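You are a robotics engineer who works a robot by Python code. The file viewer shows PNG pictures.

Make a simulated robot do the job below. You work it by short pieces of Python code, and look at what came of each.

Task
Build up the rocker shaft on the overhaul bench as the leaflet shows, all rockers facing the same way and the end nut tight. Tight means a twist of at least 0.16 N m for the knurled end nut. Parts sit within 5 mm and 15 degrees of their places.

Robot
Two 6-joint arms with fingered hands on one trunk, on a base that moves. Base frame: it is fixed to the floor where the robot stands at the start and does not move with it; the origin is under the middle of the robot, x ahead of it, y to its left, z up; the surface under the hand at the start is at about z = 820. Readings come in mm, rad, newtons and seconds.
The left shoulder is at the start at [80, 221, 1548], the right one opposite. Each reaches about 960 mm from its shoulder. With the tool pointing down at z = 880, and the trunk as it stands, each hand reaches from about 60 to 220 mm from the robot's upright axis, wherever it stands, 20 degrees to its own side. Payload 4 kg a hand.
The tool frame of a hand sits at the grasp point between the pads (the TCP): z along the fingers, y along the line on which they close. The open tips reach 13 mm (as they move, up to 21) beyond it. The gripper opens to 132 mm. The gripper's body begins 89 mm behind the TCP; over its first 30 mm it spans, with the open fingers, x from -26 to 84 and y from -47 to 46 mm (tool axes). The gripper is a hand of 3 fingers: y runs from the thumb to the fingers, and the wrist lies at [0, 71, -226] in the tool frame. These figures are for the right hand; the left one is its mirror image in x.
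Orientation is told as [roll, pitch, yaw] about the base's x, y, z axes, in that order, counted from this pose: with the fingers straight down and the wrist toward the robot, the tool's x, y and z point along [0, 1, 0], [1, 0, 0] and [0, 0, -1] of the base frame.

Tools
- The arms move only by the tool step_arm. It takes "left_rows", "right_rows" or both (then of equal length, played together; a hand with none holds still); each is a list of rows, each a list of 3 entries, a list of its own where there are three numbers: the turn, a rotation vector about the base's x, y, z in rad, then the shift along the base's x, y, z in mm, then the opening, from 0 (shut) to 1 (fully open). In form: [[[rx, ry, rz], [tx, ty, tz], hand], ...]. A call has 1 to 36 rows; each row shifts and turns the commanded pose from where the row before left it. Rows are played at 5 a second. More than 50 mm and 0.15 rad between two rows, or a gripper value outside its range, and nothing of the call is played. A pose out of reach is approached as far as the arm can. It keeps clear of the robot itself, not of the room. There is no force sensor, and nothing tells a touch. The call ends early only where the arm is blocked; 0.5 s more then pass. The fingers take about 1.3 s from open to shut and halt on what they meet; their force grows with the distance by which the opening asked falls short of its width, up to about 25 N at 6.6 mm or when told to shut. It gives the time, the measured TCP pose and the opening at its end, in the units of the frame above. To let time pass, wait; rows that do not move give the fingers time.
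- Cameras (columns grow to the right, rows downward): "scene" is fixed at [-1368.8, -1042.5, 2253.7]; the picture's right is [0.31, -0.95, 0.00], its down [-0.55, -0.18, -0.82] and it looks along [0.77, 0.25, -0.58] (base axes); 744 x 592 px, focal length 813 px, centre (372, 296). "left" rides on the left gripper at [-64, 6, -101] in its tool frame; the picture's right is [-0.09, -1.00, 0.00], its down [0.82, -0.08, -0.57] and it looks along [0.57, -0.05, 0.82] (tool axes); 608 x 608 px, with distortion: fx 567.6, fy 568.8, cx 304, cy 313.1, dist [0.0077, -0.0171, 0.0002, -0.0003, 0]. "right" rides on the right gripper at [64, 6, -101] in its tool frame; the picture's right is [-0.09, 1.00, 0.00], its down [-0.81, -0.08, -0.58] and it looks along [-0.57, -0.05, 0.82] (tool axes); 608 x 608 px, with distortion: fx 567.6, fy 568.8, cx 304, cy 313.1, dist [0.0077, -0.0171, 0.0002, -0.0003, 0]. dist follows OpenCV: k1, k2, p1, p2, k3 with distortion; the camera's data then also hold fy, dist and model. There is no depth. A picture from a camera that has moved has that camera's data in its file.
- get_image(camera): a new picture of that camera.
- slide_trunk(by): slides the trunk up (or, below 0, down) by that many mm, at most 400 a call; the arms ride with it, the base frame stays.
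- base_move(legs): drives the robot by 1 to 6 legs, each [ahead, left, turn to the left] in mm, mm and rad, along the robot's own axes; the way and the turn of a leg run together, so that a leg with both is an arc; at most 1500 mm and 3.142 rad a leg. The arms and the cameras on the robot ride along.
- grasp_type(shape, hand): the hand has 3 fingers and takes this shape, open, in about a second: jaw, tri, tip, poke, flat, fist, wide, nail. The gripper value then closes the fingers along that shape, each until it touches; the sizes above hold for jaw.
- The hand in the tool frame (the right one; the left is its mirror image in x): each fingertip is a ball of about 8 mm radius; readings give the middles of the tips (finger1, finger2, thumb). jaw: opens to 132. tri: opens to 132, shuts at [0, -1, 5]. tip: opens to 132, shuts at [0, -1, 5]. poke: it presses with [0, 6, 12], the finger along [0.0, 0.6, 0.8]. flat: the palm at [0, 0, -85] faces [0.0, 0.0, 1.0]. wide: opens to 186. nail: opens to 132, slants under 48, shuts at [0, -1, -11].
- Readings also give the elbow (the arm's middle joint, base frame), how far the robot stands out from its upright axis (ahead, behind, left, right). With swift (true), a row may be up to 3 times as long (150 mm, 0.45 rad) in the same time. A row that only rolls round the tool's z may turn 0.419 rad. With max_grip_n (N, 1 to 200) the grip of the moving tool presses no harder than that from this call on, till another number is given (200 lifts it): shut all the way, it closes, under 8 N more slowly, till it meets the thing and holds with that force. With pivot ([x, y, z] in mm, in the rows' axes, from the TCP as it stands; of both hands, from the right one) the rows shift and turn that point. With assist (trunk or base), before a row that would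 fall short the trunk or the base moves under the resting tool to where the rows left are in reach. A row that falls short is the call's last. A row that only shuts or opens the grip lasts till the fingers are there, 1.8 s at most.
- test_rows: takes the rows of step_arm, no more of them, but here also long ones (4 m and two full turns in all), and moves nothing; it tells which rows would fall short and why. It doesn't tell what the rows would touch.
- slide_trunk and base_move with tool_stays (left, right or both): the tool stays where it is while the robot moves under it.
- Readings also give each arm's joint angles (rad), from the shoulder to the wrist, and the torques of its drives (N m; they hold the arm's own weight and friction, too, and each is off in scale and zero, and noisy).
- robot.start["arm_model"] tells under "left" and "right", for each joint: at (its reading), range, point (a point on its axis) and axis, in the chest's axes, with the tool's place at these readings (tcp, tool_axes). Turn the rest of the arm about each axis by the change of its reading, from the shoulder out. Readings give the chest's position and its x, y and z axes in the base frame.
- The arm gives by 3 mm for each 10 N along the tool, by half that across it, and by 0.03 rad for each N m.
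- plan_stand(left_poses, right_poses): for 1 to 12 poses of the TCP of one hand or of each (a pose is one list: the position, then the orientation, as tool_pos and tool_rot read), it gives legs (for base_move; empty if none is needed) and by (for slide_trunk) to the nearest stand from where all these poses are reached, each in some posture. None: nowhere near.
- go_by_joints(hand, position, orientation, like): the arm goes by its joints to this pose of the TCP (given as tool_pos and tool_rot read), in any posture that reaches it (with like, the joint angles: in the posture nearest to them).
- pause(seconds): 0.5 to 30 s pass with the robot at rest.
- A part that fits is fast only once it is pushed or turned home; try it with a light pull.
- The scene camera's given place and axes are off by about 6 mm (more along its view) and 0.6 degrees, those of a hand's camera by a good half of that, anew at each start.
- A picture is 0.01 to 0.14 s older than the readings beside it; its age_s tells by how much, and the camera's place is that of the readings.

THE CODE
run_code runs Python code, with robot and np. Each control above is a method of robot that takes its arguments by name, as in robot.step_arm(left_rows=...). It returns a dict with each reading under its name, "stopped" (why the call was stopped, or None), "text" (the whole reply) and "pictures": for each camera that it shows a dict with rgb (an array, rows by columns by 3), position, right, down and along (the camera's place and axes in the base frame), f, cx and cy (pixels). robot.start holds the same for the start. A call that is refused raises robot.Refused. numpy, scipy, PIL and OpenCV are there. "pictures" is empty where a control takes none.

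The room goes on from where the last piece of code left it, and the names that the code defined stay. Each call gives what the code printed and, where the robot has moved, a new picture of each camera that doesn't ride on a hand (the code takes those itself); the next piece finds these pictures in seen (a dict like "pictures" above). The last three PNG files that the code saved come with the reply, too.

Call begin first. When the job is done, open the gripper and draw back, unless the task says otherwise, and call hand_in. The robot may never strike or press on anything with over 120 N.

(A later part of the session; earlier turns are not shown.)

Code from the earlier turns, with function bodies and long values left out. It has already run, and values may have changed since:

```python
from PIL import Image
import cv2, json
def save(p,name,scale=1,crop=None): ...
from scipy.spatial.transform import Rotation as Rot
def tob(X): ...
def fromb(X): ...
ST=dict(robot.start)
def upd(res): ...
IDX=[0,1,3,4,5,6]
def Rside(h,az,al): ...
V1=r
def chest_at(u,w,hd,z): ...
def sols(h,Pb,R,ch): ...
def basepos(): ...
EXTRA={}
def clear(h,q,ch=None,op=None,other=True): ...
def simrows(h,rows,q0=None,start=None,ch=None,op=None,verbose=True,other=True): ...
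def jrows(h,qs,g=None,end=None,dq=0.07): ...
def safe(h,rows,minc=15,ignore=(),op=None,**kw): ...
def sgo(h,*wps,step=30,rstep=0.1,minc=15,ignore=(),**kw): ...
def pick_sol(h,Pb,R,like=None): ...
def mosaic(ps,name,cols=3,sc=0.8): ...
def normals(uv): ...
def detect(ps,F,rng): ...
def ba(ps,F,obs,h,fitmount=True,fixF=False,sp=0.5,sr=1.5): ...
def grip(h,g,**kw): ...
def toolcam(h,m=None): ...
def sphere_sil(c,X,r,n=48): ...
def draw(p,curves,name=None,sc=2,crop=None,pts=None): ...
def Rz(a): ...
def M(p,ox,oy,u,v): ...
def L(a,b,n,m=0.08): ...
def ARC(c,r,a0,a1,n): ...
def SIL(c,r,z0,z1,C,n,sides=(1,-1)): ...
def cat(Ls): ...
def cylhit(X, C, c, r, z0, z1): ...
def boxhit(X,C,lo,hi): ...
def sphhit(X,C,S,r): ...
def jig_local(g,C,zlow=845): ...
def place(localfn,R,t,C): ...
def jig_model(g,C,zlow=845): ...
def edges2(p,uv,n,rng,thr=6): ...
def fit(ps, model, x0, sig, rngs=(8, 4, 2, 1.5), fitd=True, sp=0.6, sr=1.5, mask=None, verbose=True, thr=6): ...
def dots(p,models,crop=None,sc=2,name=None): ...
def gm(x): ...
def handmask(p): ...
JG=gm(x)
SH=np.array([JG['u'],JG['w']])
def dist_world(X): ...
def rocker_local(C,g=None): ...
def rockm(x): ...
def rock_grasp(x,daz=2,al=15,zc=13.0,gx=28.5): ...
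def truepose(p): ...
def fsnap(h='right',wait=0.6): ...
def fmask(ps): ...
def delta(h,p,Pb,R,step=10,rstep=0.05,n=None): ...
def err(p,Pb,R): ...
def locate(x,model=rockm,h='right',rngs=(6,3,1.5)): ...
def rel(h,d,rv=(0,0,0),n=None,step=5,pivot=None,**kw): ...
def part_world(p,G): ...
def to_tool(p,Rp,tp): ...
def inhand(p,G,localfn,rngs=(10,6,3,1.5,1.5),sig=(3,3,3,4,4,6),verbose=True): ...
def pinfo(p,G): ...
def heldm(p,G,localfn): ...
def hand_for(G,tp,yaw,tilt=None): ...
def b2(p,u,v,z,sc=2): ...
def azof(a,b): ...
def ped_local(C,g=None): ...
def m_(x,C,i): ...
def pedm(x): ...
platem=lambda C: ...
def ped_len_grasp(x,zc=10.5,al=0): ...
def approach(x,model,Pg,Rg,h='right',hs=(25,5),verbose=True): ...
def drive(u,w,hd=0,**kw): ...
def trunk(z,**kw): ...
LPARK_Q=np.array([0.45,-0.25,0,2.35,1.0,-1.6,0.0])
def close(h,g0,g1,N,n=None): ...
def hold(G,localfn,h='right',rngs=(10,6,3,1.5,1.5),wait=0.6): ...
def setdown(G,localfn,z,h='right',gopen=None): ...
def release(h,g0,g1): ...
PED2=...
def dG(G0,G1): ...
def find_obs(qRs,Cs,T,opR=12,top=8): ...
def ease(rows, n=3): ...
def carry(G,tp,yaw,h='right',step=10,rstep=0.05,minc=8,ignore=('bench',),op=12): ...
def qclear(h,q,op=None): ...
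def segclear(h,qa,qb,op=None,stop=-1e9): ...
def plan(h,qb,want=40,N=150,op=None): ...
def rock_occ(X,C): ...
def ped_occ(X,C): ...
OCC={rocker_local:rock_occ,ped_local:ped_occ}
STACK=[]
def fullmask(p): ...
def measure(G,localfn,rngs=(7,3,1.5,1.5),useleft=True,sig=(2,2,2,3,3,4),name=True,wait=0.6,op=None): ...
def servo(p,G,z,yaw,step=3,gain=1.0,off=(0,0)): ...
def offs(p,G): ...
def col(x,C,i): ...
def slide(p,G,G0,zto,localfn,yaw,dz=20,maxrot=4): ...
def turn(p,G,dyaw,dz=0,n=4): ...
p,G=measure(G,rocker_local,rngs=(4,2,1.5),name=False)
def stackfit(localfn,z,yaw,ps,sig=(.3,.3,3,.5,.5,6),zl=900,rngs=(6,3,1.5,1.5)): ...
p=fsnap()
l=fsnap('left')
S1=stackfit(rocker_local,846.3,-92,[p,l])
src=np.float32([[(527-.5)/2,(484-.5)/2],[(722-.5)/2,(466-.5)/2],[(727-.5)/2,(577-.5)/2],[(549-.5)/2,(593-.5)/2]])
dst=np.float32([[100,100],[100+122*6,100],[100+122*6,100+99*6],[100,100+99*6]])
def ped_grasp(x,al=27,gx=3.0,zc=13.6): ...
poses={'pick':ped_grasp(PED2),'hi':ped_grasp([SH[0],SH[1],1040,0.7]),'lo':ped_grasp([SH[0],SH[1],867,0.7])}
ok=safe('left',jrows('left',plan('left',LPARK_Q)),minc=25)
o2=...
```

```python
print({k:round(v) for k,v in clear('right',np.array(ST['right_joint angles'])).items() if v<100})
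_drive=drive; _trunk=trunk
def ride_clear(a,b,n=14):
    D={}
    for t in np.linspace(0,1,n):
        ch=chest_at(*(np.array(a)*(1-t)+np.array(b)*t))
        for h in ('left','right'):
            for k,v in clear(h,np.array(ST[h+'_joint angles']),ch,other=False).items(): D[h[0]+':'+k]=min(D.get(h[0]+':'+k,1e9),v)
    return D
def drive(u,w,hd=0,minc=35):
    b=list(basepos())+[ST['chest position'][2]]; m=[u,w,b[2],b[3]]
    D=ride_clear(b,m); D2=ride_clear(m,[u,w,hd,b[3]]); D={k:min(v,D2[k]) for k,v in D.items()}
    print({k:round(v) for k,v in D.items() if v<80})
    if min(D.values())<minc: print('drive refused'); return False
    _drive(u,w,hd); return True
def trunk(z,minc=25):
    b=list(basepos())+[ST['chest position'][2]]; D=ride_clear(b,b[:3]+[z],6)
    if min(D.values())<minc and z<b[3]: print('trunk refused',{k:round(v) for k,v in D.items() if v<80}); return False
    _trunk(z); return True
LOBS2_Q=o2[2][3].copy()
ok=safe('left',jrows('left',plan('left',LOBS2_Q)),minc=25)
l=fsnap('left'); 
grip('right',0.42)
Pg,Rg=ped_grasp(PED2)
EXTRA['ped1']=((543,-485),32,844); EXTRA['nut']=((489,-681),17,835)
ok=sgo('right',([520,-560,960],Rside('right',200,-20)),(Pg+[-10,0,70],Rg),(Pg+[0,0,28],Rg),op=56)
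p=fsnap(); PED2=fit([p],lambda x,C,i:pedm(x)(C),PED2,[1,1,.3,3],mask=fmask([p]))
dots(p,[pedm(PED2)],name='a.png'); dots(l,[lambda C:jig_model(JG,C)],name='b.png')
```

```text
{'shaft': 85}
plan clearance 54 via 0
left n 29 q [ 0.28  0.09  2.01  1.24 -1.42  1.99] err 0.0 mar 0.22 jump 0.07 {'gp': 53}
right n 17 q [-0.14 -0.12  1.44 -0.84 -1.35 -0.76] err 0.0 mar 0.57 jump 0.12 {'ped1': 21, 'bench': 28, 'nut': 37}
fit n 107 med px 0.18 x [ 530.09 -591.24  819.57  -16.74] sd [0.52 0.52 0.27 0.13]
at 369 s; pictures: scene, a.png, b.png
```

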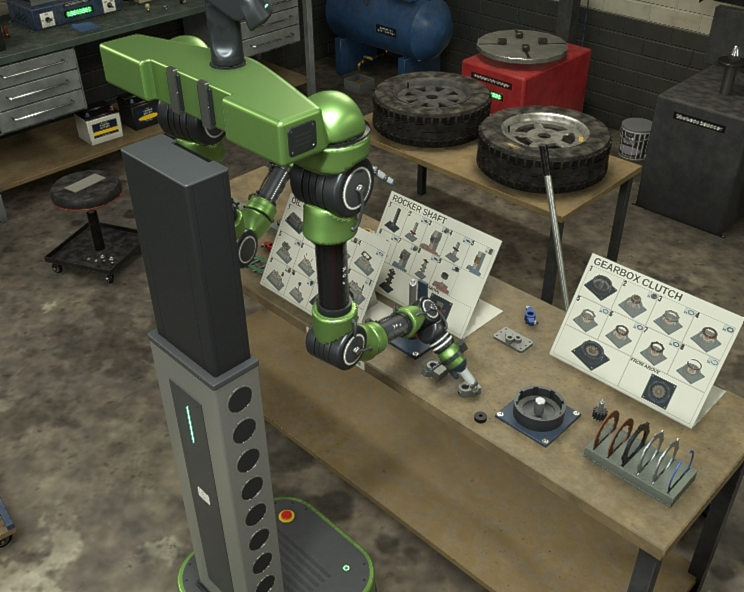

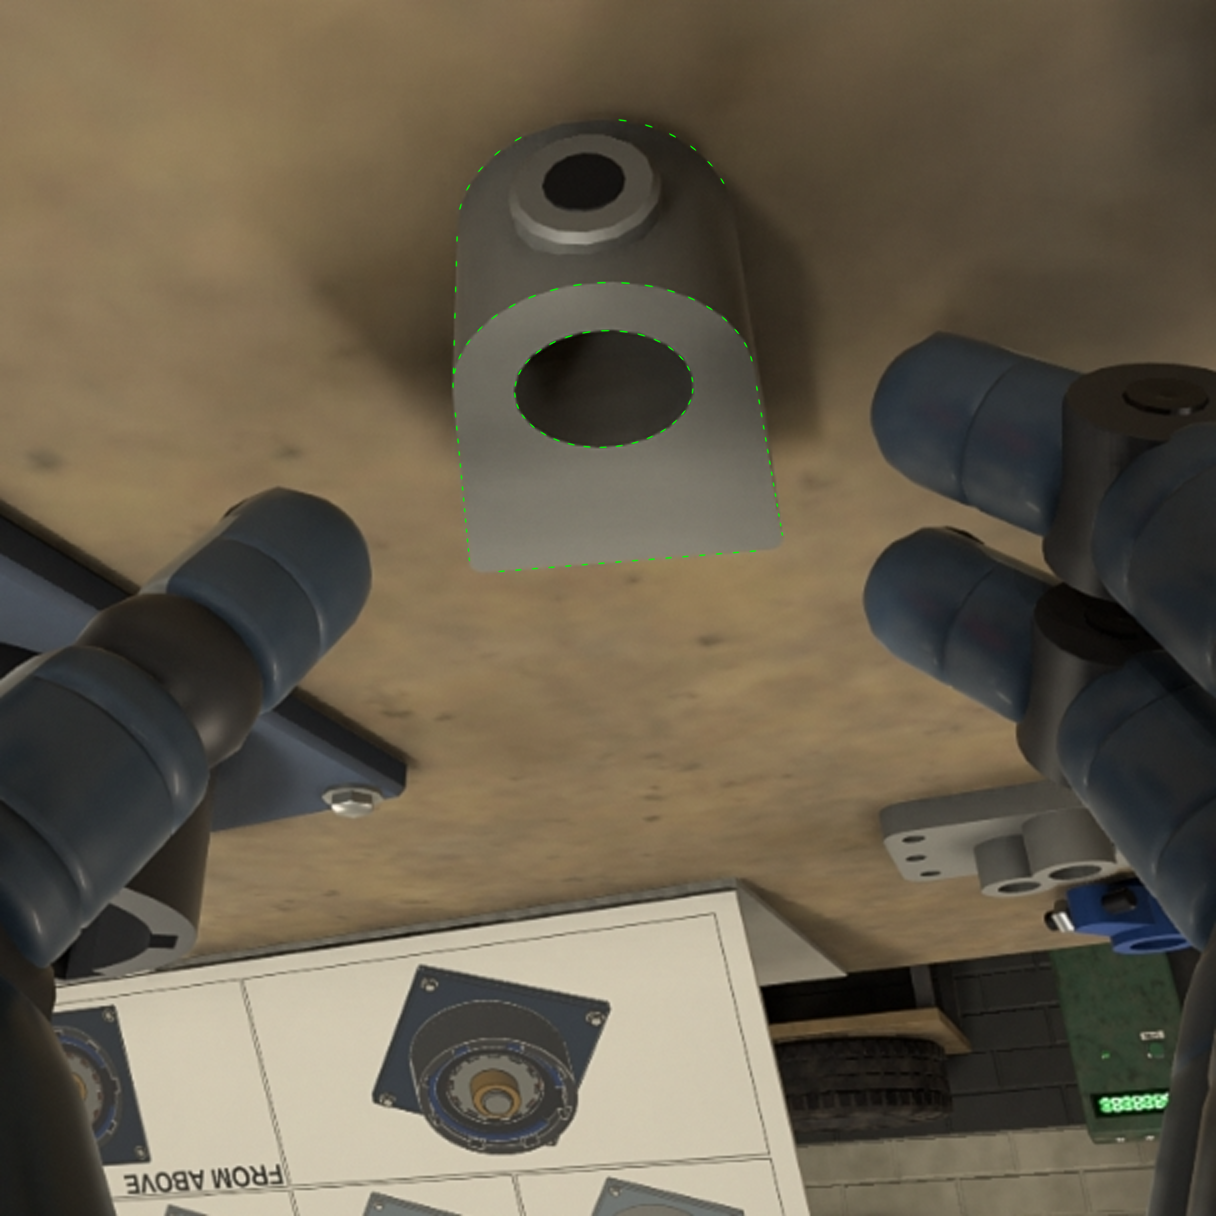

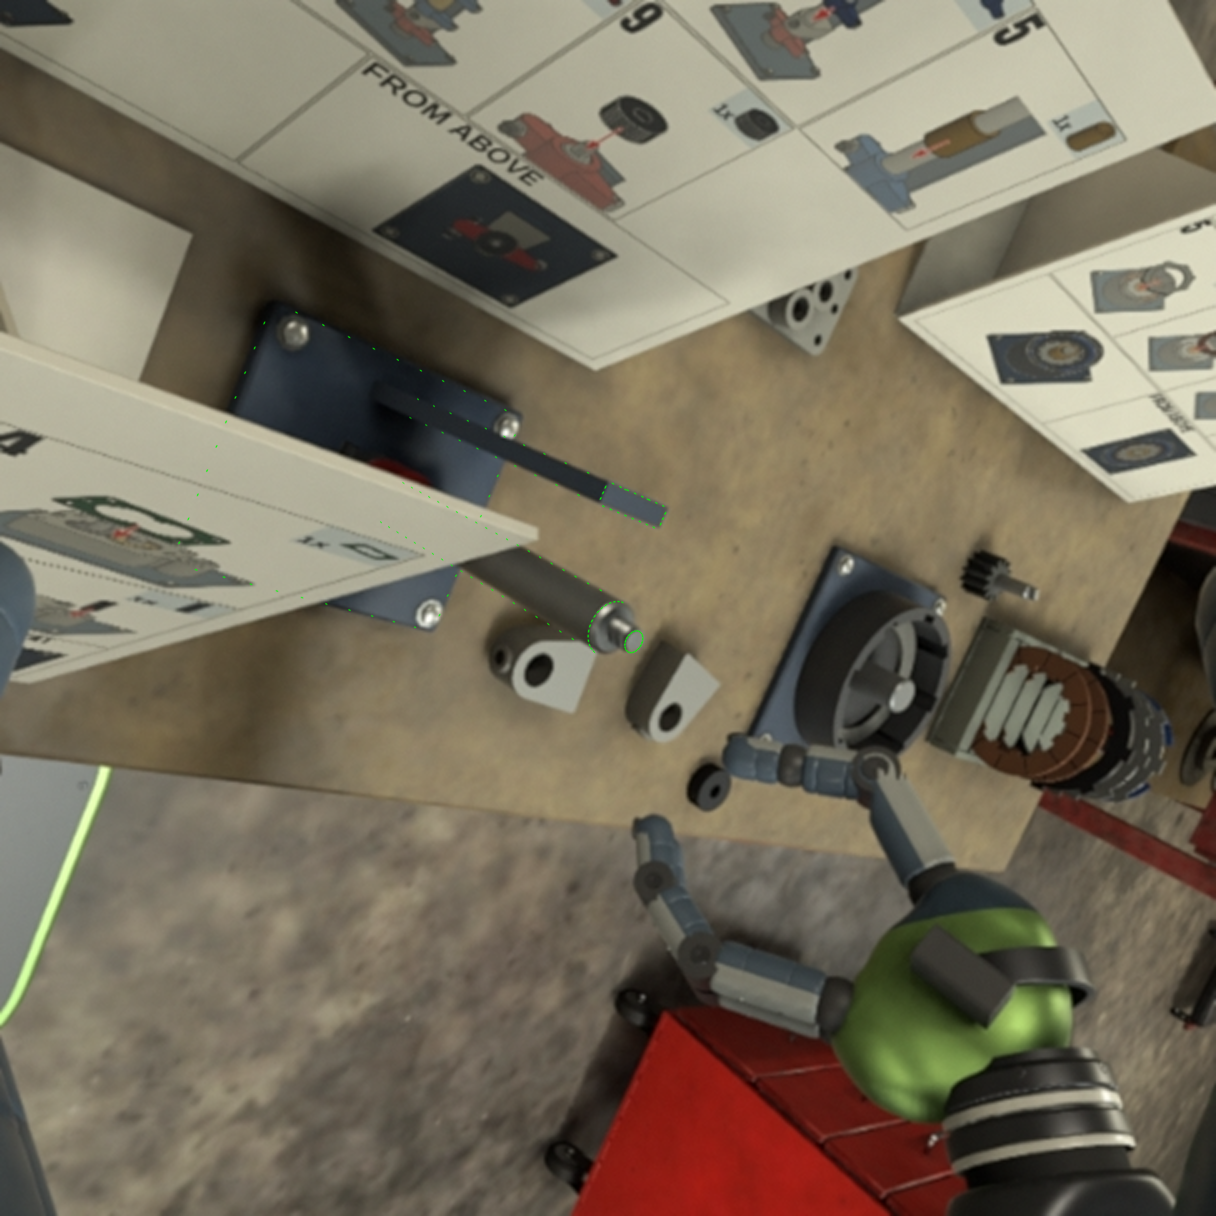

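```python
Pg,Rg=ped_grasp(PED2)
simrows('right',delta('right',p,Pg,Rg))
p=approach(PED2,pedm,Pg,Rg,hs=(28,5))
e=err(p,Pg,Rg)[0]
if e[2]<-0.7:
    rel('right',e*[0.5,0.5,1],n=2); p=locate(PED2,pedm); print(err(p,Pg,Rg))
G=to_tool(p,Rz(np.radians(PED2[3])),PED2[:3]); print(np.round((p['tips']-G[1])@G[0],1).tolist())
close('right',0.42,0.22,18)
p,G=hold(G,ped_local)
rel('right',[0,0,10],n=5)
p,G=hold(G,ped_local)
dots(p,[heldm(p,G,ped_local)],name='a.png')
```

```text
right n 3 q [-0.14 -0.09  1.32 -0.86 -1.3  -0.69] err 0.0 mar 0.67 jump 0.04 {'bench': 0, 'ped1': 7, 'nut': 21}
d [ 0.98 -0.22 -0.66  0.65  0.7   0.28] err (array([ 0.56,  0.38, -5.  ]), array([ 0.1 , -0.12, -0.14]))
d [-0.52 -0.65 -0.19  0.84  0.49 -0.14] err (array([ 0.12, -0.49, -1.71]), array([-0.36,  0.21, -0.23]))
(array([ 0.12, -0.97, -1.73]), array([-0.52,  0.37, -0.2 ]))
[[-8.2, 36.5, 10.8], [13.8, 35.8, 21.0], [2.0, -35.5, 16.4]]
part at [ 532.3  -589.58  819.84] yaw -21.4 tilt(u,w) [0.12 1.14] | n 100 open 32.8 tips [[-11.2, 19.9, 10.3], [10.3, 24.6, 20.3], [2.1, -24.0, 15.0]]
part at [ 533.88 -591.98  827.05] yaw -21.1 tilt(u,w) [-0.55  1.32] | n 102 open 31.5 tips [[-11.0, 19.0, 10.6], [10.2, 23.1, 20.0], [2.0, -23.7, 15.7]]
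at 379 s; pictures: scene, a.png
```

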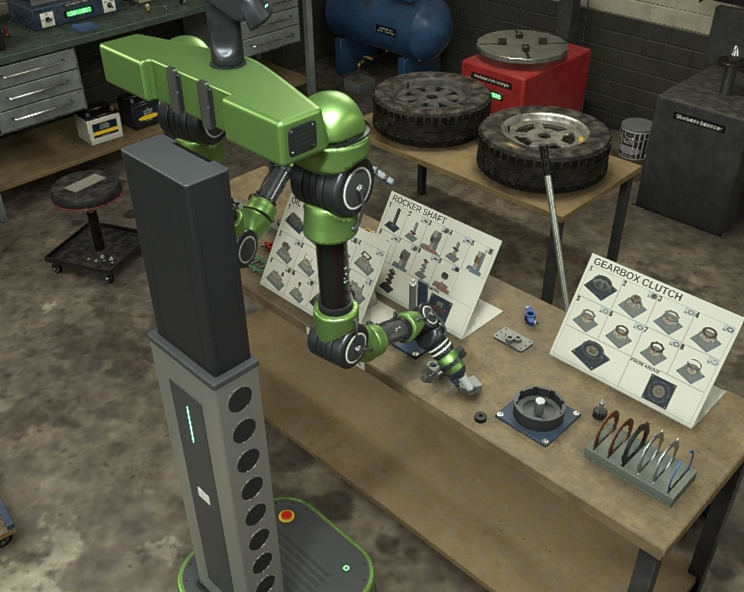

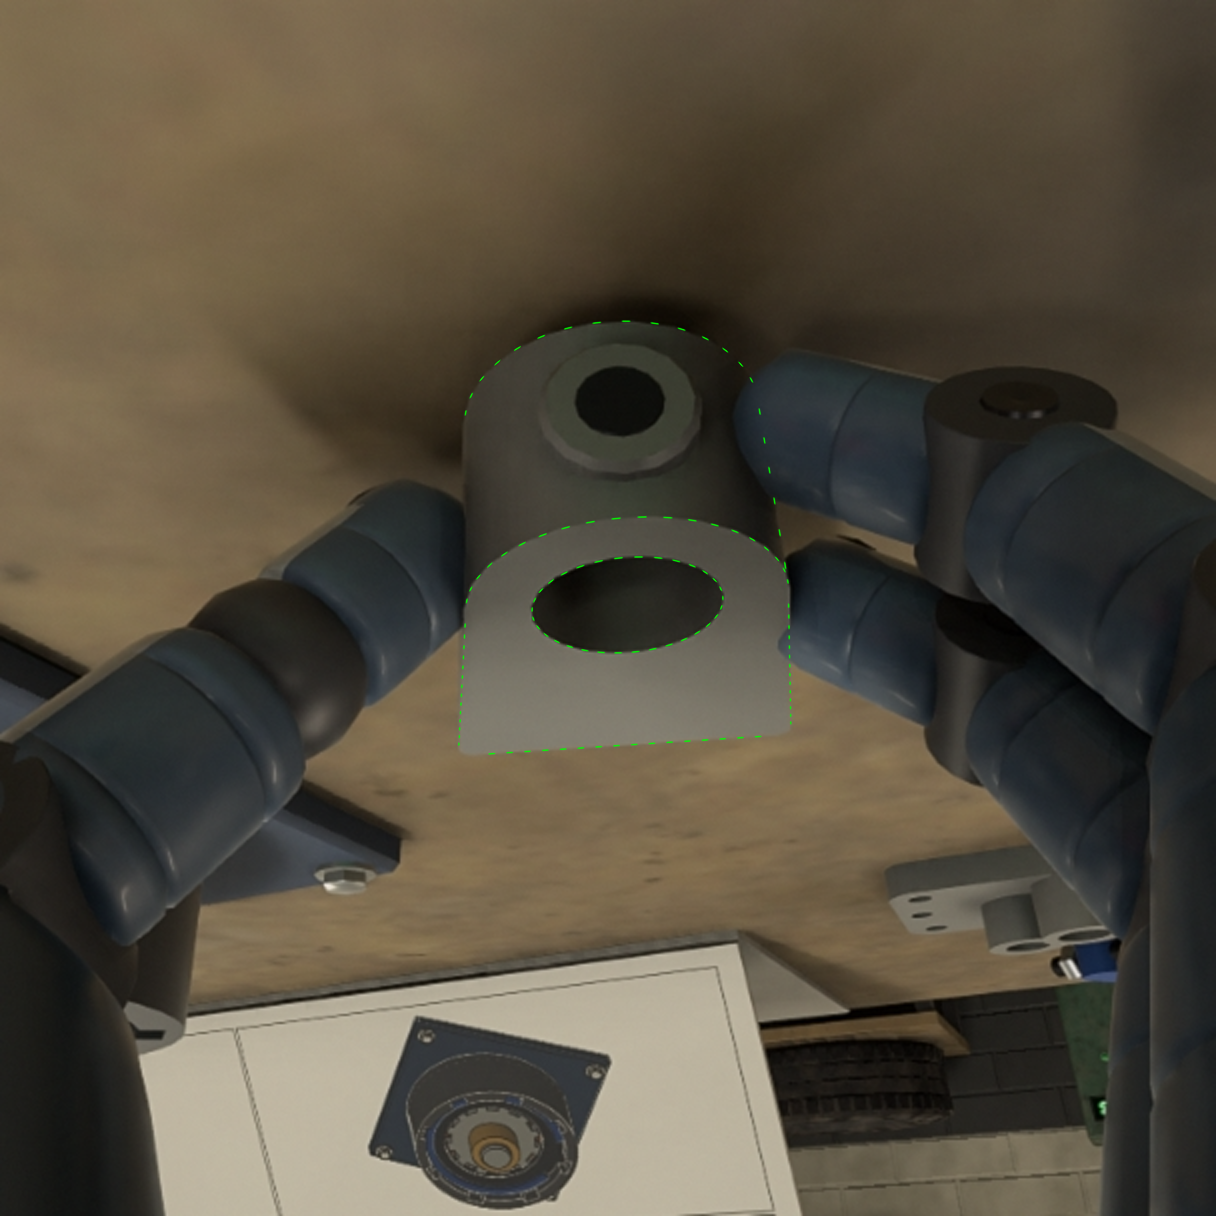

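```python
G0=G
carry(G,[560,-580,832],-10,op=32,minc=3); p,G=hold(G,ped_local); print(dG(G0,G))
def shake(h='right'):
    rows=[[[0,0,0],list(fromb(d)),0.0] for d in [(0,0,12),(0,0,-12),(0,0,0),(0,0,12),(0,0,-12),(0,0,0),(15,0,0),(-15,0,0),(0,-15,0),(0,15,0)]]
    upd(robot.step_arm(**{h+'_rows':rows}))
for k in range(3):
    shake(); p,G=hold(G,ped_local); print(dG(G0,G))
dots(p,[heldm(p,G,ped_local)],name='a.png')
```

```text
right n 8 q [-0.1  -0.08  1.36 -0.84 -1.16 -0.9 ] err 0.1 mar 0.71 jump 0.05 {'bench': 8, 'ped1': 14, 'nut': 33}
part at [ 558.66 -578.5   832.74] yaw -10.2 tilt(u,w) [-0.43 -0.17] | n 96 open 31.4 tips [[-11.1, 19.1, 10.7], [10.0, 23.1, 20.0], [1.8, -23.7, 15.7]]
in-hand change: rot [-0.04 -0.06 -0.03] deg, shift [ 0.14 -0.02 -0.06]
part at [ 557.5  -579.67  831.67] yaw -9.7 tilt(u,w) [-0.24 -0.93] | n 97 open 30.2 tips [[-11.2, 19.4, 10.7], [10.0, 23.4, 20.0], [3.0, -22.5, 15.4]]
in-hand change: rot [0.62 0.13 0.36] deg, shift [ 0.28 -0.16 -0.31]
part at [ 558.42 -578.2   832.14] yaw -9.7 tilt(u,w) [-0.36 -0.94] | n 96 open 30.2 tips [[-12.4, 19.0, 10.5], [10.0, 23.5, 20.0], [2.9, -22.5, 15.4]]
in-hand change: rot [0.63 0.13 0.37] deg, shift [ 0.29 -0.16 -0.3 ]
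part at [ 559.14 -578.19  832.88] yaw -9.7 tilt(u,w) [ 1.1  -1.17] | n 102 open 30.1 tips [[-12.3, 19.3, 10.2], [9.9, 23.3, 21.2], [1.8, -23.2, 15.0]]
in-hand change: rot [0.65 1.53 0.46] deg, shift [-0.04 -0.41 -0.29]
at 391 s; pictures: scene, a.png
```

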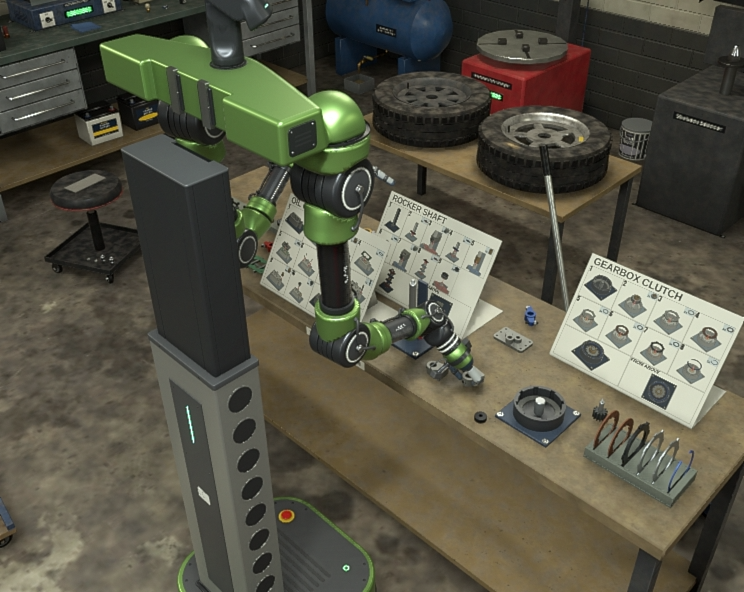

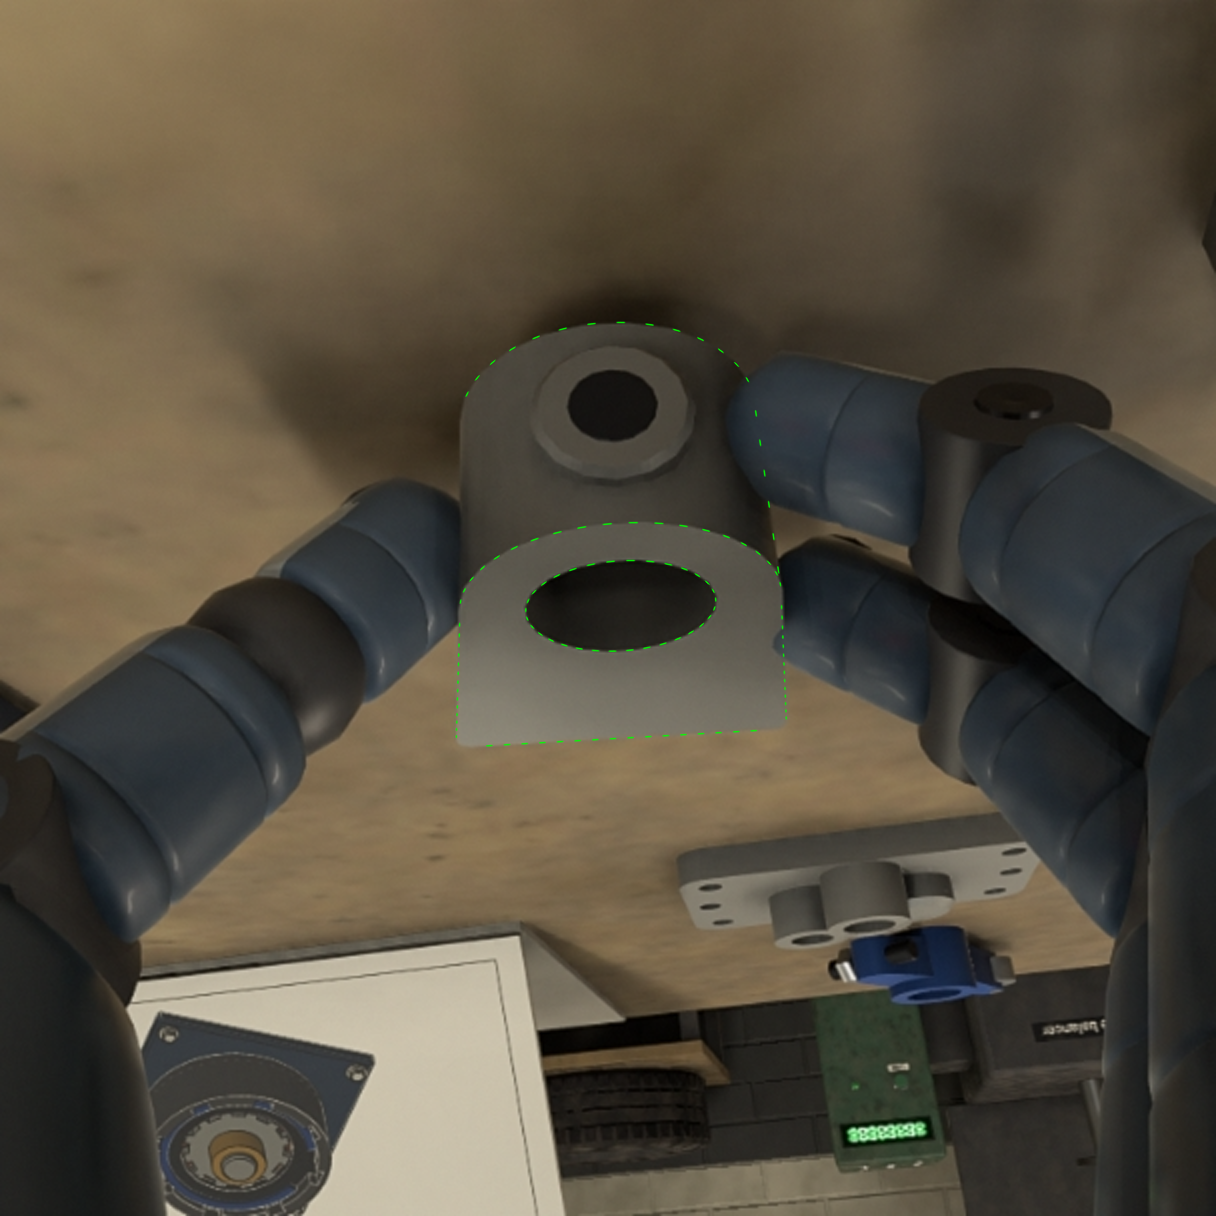

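```python
_jm=jig_model
def jig_model(g,C,zlow=845):
    X,T_,vis=_jm(g,C,zlow)
    n=np.array([-0.873,0,0.488]); o=np.array([472,0,820.]); a=(X-o)@n; b=(C-o)@n
    with np.errstate(all='ignore'):
        t=a/(a-b); Hh=X+t[:,None]*(C-X)
    return X,T_,vis&~((t>0)&(t<1)&(Hh[:,1]>-246)&(Hh[:,2]<1098))
G0=G
def okgrip(G0,G,lim=3): return np.linalg.norm(np.degrees(Rot.from_matrix(G0[0].T@G[0]).as_rotvec()))<lim and np.linalg.norm(G0[1]-G[1])<2
for tp,yw in [([600,-560,880],-5),([600,-500,960],0),([600,-440,1040],0.7),([SH[0],SH[1],1040],0.7)]:
    if not carry(G,tp,yw,op=30): break
    p,G=hold(G,ped_local); print(dG(G0,G))
    if not okgrip(G0,G): break
else:
    p,G=measure(G,ped_local)
```

```text
right n 11 q [-0.14 -0.04  1.46 -0.82 -1.21 -1.01] err 0.1 mar 0.80 jump 0.02 {'ped1': 14, 'bench': 16, 'nut': 59}
part at [ 596.63 -560.7   879.53] yaw -5.0 tilt(u,w) [0.33 0.4 ] | n 99 open 30.1 tips [[-12.3, 19.3, 10.1], [10.0, 23.3, 21.2], [1.8, -23.2, 15.0]]
in-hand change: rot [0.03 0.05 0.05] deg, shift [-0.04  0.01  0.02]
right n 15 q [-0.28 -0.06  1.71 -0.78 -1.41 -1.15] err 0.0 mar 0.59 jump 0.03 {'ped1': 50}
part at [ 600.99 -500.61  958.68] yaw -0.2 tilt(u,w) [ 0.15 -0.12] | n 101 open 30.1 tips [[-12.4, 19.3, 10.2], [9.8, 23.3, 21.2], [1.6, -23.2, 15.1]]
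in-hand change: rot [0.11 0.09 0.13] deg, shift [ 0.16  0.03 -0.05]
right n 15 q [-0.43  0.01  1.87 -0.81 -1.67 -1.22] err 0.0 mar 0.34 jump 0.02 {'shaft': 60}
part at [ 599.46 -437.79 1039.39] yaw 0.8 tilt(u,w) [ 0.1  -0.45] | n 103 open 30.3 tips [[-12.3, 19.2, 10.0], [9.9, 23.2, 21.1], [1.7, -23.2, 15.1]]
in-hand change: rot [0.2  0.22 0.07] deg, shift [0.02 0.11 0.04]
right n 15 q [-0.65  0.15  1.71 -0.85 -1.8  -1.05] err 0.0 mar 0.20 jump 0.02 {'shaft': 16, 'gp': 42, 'post': 57}
part at [ 597.68 -338.58 1039.12] yaw 0.8 tilt(u,w) [-0.11  0.28] | n 104 open 30.3 tips [[-12.4, 19.2, 10.0], [9.8, 23.2, 21.1], [1.7, -23.2, 15.1]]
in-hand change: rot [0.19 0.37 0.07] deg, shift [0.03 0.11 0.05]
off shaft [-0.64  0.11] z 1039.34 yaw 0.8 tilt [-0.12  0.27] | n [138, 178] tips [[-12.3, 19.2, 10.0], [9.8, 23.2, 21.1], [1.7, -23.2, 15.1]]
at 407 s; pictures: scene, a.png
```

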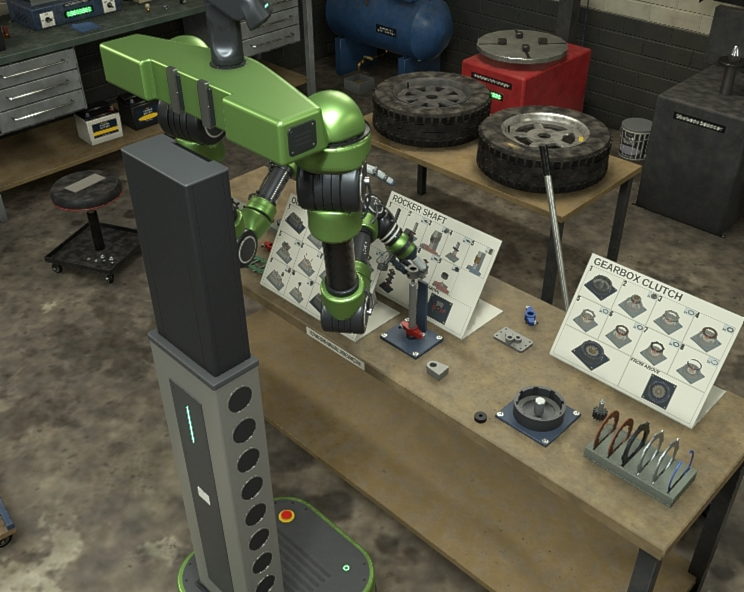

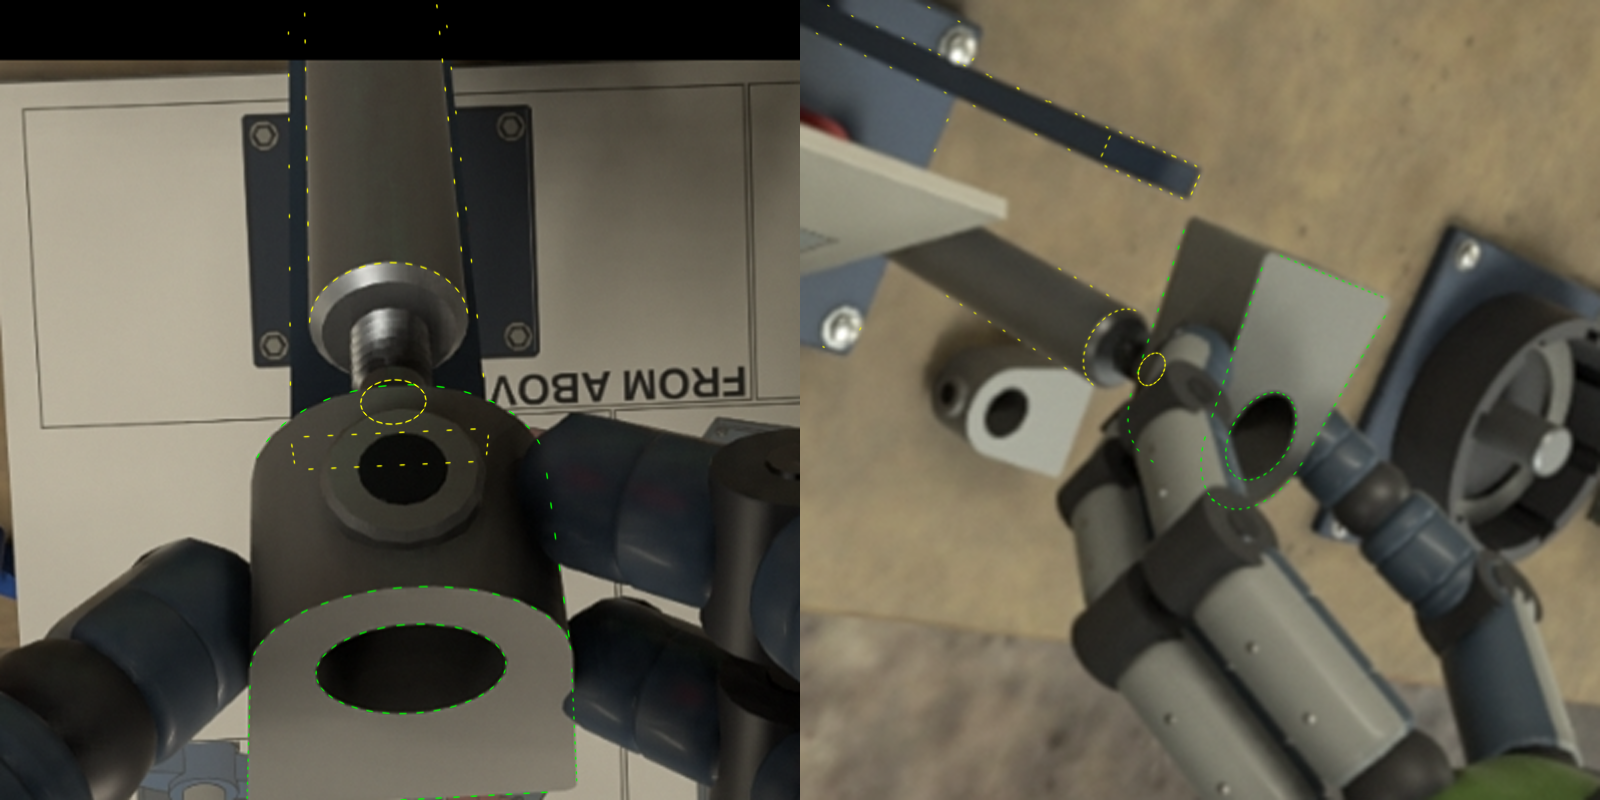

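```python
def thread(p,G,localfn,yaw,z1=1024):
    servo(p,G,z1,yaw); p,G=measure(G,localfn)
    for k in range(6):
        o,z,t=offs(p,G)
        if k>0 and np.linalg.norm(o)<0.6 and np.linalg.norm(t)<0.8 and z<1020: break
        if k==0 or np.linalg.norm(t)>0.6: servo(p,G,1018.5,yaw)
        else: rel('right',[-0.7*o[0],-0.7*o[1],min(0,1018-z)*0.7],n=1)
        p,G=measure(G,localfn)
    else: return p,G,G,False
    G0=G
    rel('right',[-0.4*o[0],-0.4*o[1],1012.5-z],n=5); p,G=measure(G,localfn); print(dG(G0,G))
    o,z,t=offs(p,G)
    if z<1014 and np.linalg.norm(t)<2:
        rel('right',[0,0,-7],n=5); p,G=measure(G,localfn); print(dG(G0,G))
        o,z,t=offs(p,G); return p,G,G0,(z<1008.5 and np.linalg.norm(t)<2.5)
    return p,G,G0,False
p,G,G0,ok=thread(p,G,ped_local,0.7); print(ok)
```

```text
off shaft [0.54 0.02] z 1024.40 yaw 0.8 tilt [-0.15  0.26] | n [129, 158] tips [[-12.3, 19.2, 10.0], [9.8, 23.2, 21.1], [1.7, -23.2, 15.1]]
off shaft [-0.4   0.05] z 1018.64 yaw 0.8 tilt [ 0.3 -0.2] | n [130, 155] tips [[-12.3, 19.2, 9.9], [9.9, 23.2, 21.0], [1.7, -23.2, 15.1]]
off shaft [ 0.17 -0.19] z 1011.93 yaw 0.8 tilt [-0.25 -0.37] | n [128, 146] tips [[-12.3, 19.3, 9.9], [10.0, 23.4, 20.7], [1.8, -23.1, 15.1]]
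in-hand change: rot [ 0.18 -0.56 -0.02] deg, shift [ 0.08 -0.06  0.06]
off shaft [-0.42 -0.07] z 1004.69 yaw 0.7 tilt [-0.64 -0.42] | n [129, 143] tips [[-12.4, 19.2, 9.9], [9.9, 23.3, 20.7], [1.8, -23.2, 15.1]]
in-hand change: rot [ 0.21 -0.93 -0.1 ] deg, shift [ 0.27 -0.    0.06]
True
at 415 s; pictures: scene, a.png
```

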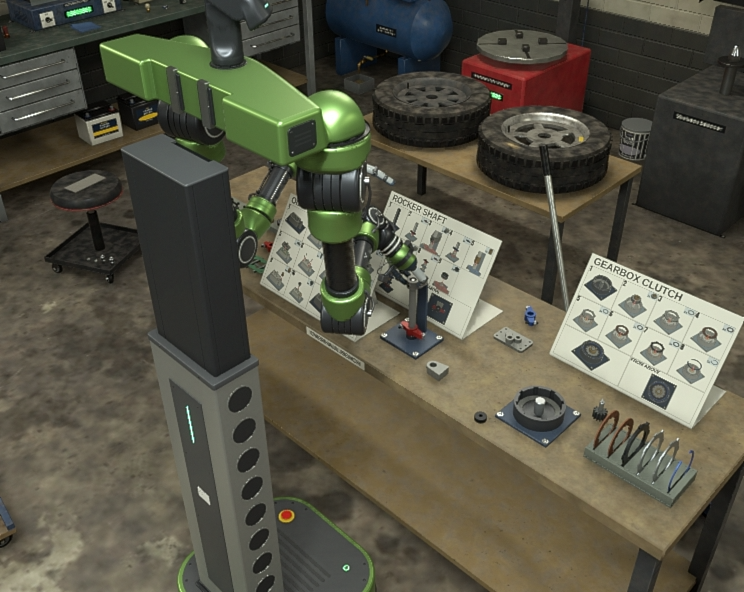

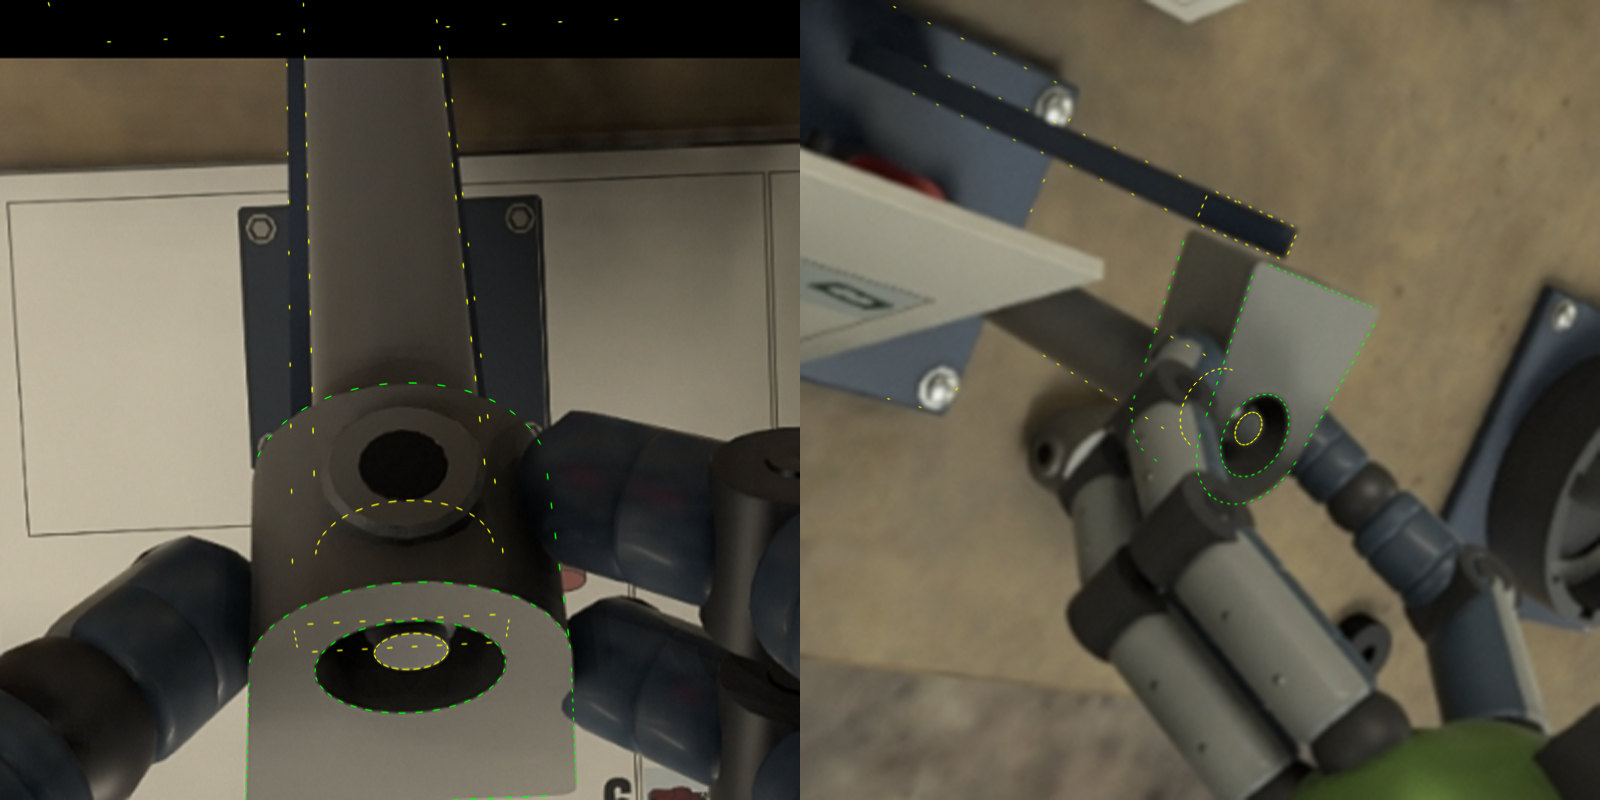

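```python
def slide(p,G,G0,zto,localfn,yaw,dz=20,maxrot=4,**kw):
    while True:
        o,z,t=offs(p,G)
        if z<zto+1.8: return p,G,True
        zn=max(z-dz,zto)
        Rp0,tp0=part_world(p,G0); e=np.clip(SH-tp0[:2],-2,2)
        rel('right',[0.6*e[0],0.6*e[1],zn-z],step=4)
        p,G=measure(G,localfn,rngs=(4,2,1.5),**kw)
        rv=np.degrees(Rot.from_matrix(G0[0].T@G[0]).as_rotvec()); print('   ',dG(G0,G))
        if np.linalg.norm(rv[:2])>maxrot or offs(p,G)[1]>zn+3: return p,G,False
p,G,ok=slide(p,G,G0,990,ped_local,0.7,dz=7.5)
if ok: p,G,ok=slide(p,G,G0,935,ped_local,0.7,dz=19,useleft=False)
print(ok,{k:round(v,1) for k,v in clear('right',p['q'],op=30).items() if v<40})
l=fsnap('left'); save(l,'b.png',2)
```

```text
off shaft [ 0.33 -0.24] z 996.78 yaw 0.7 tilt [-0.51 -0.35] | n [131, 147] tips [[-12.5, 19.2, 9.9], [9.8, 23.3, 20.7], [1.7, -23.2, 15.1]]
    in-hand change: rot [ 0.14 -0.79 -0.11] deg, shift [0.31 0.02 0.04]
off shaft [-0.12  0.2 ] z 991.05 yaw 0.4 tilt [-0.24  0.22] | n [142, 149] tips [[-12.6, 18.8, 10.0], [9.7, 24.7, 20.4], [1.4, -23.6, 16.1]]
    in-hand change: rot [-0.44 -0.8  -0.42] deg, shift [0.36 0.25 0.17]
off shaft [ 0.31 -0.24] z 970.78 yaw 0.2 tilt [-0.11  0.33] | n [141] tips [[-12.7, 18.7, 10.0], [9.5, 24.7, 20.4], [1.4, -23.7, 16.0]]
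    in-hand change: rot [-0.56 -0.71 -0.53] deg, shift [0.4  0.27 0.19]
off shaft [-0.57  0.39] z 953.55 yaw 0.3 tilt [-0.08  0.1 ] | n [149] tips [[-12.8, 18.8, 9.8], [9.5, 24.8, 20.3], [1.3, -23.6, 16.0]]
    in-hand change: rot [-0.34 -0.62 -0.5 ] deg, shift [0.42 0.21 0.28]
off shaft [0.5  0.17] z 934.15 yaw 0.1 tilt [-0.47  0.33] | n [126] tips [[-12.8, 18.7, 9.9], [9.5, 24.7, 20.3], [1.4, -23.7, 15.9]]
    in-hand change: rot [-0.56 -0.74 -0.68] deg, shift [0.43 0.27 0.26]
True {'gp': 34.5, 'shaft': 5.5, 'post': 24.0}
at 424 s; pictures: scene, a.png, b.png
```

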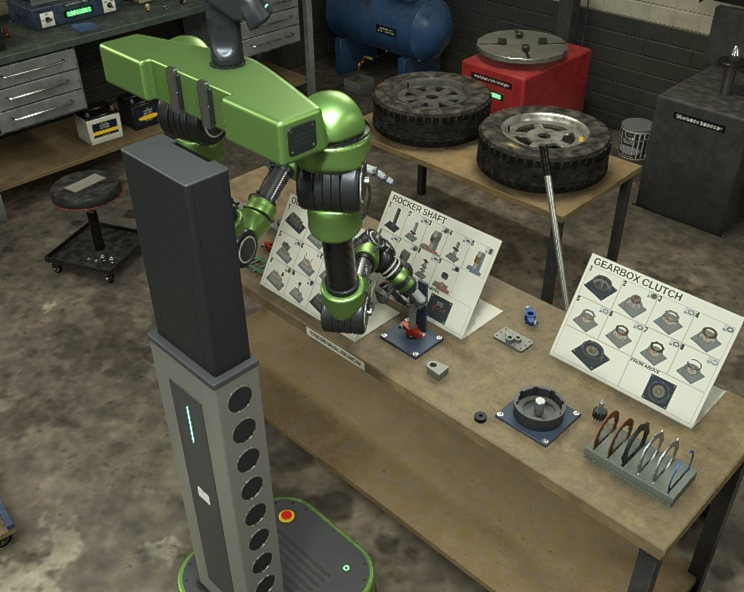

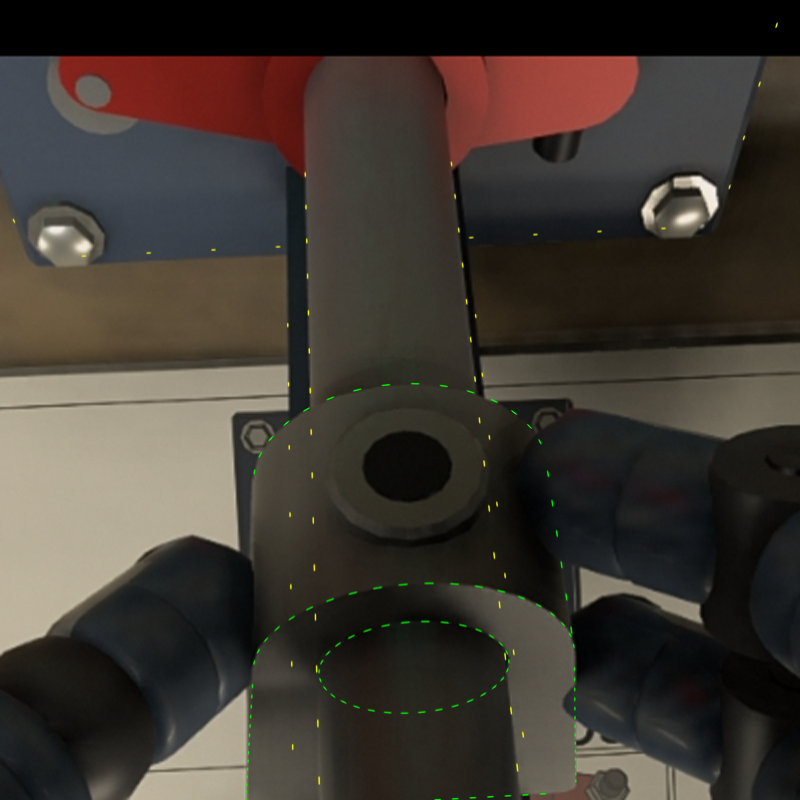

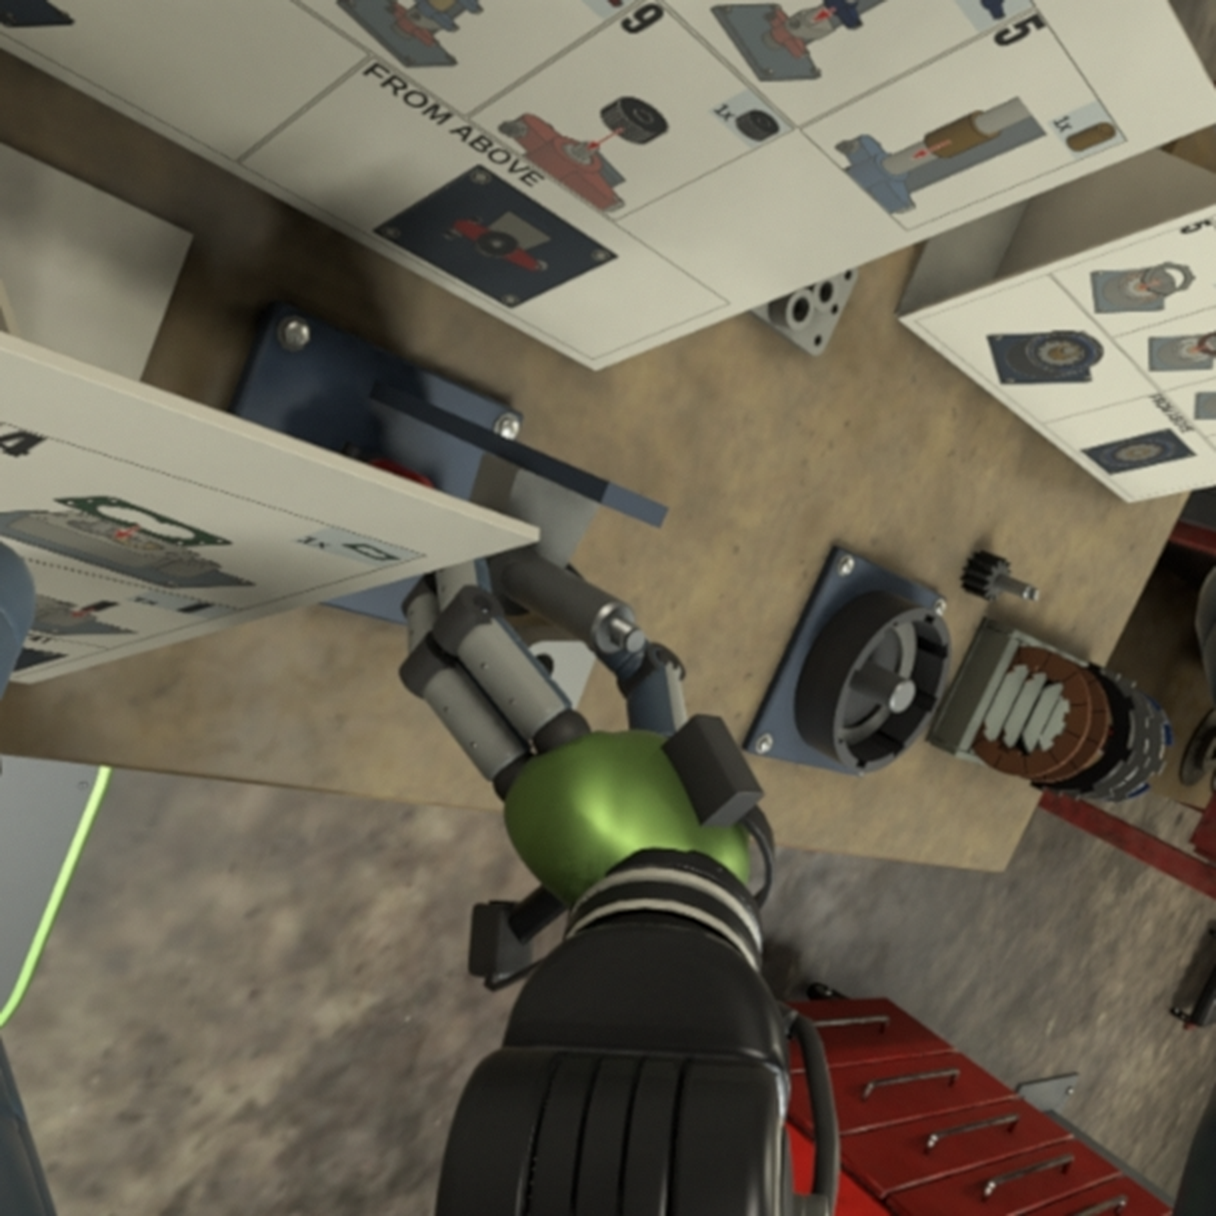

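```python
p,G,ok=slide(p,G,G0,869,ped_local,0.7,dz=13,useleft=False)
print(ok,{k:round(v,1) for k,v in clear('right',p['q'],op=30).items() if v<40})
l=fsnap('left'); save(l,'b.png',2)
```

```text
off shaft [-0.3  -0.05] z 922.36 yaw 0.3 tilt [0.24 0.47] | n [115] tips [[-13.1, 18.7, 10.1], [9.2, 24.6, 20.6], [1.0, -23.7, 16.0]]
    in-hand change: rot [-0.67 -0.54 -0.55] deg, shift [0.72 0.25 0.14]
off shaft [-2.12  0.4 ] z 909.70 yaw 0.4 tilt [ 0.01 -0.18] | n [102] tips [[-13.0, 18.8, 10.0], [9.7, 23.9, 19.7], [1.5, -23.9, 15.5]]
    in-hand change: rot [-0.11 -0.52 -0.36] deg, shift [0.68 0.25 0.05]
off shaft [0.64 0.35] z 897.81 yaw 0.4 tilt [-0.12 -0.32] | n [101] tips [[-12.7, 18.8, 9.8], [10.0, 23.9, 19.5], [1.7, -23.9, 15.4]]
    in-hand change: rot [-0.03 -0.52 -0.31] deg, shift [0.43 0.29 0.16]
off shaft [0.86 0.38] z 884.49 yaw 0.4 tilt [-0.18 -0.24] | n [104] tips [[-12.9, 18.9, 9.9], [9.8, 24.0, 19.6], [1.5, -23.9, 15.4]]
    in-hand change: rot [-0.11 -0.46 -0.35] deg, shift [0.57 0.21 0.13]
off shaft [0.63 0.32] z 871.10 yaw 0.4 tilt [-0.11 -0.32] | n [104] tips [[-12.7, 18.8, 9.8], [10.0, 23.9, 19.5], [1.8, -23.9, 15.3]]
    in-hand change: rot [-0.02 -0.49 -0.4 ] deg, shift [0.39 0.29 0.22]
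off shaft [-1.35  0.38] z 869.09 yaw 0.2 tilt [-0.14 -0.29] | n [102] tips [[-12.9, 18.7, 9.8], [9.8, 23.9, 19.5], [1.6, -24.0, 15.4]]
    in-hand change: rot [ 0.   -0.54 -0.49] deg, shift [0.56 0.34 0.15]
True {'shaft': 5.6, 'post': 23.8, 'jig': 36.2}
at 435 s; pictures: scene, a.png, b.png
```

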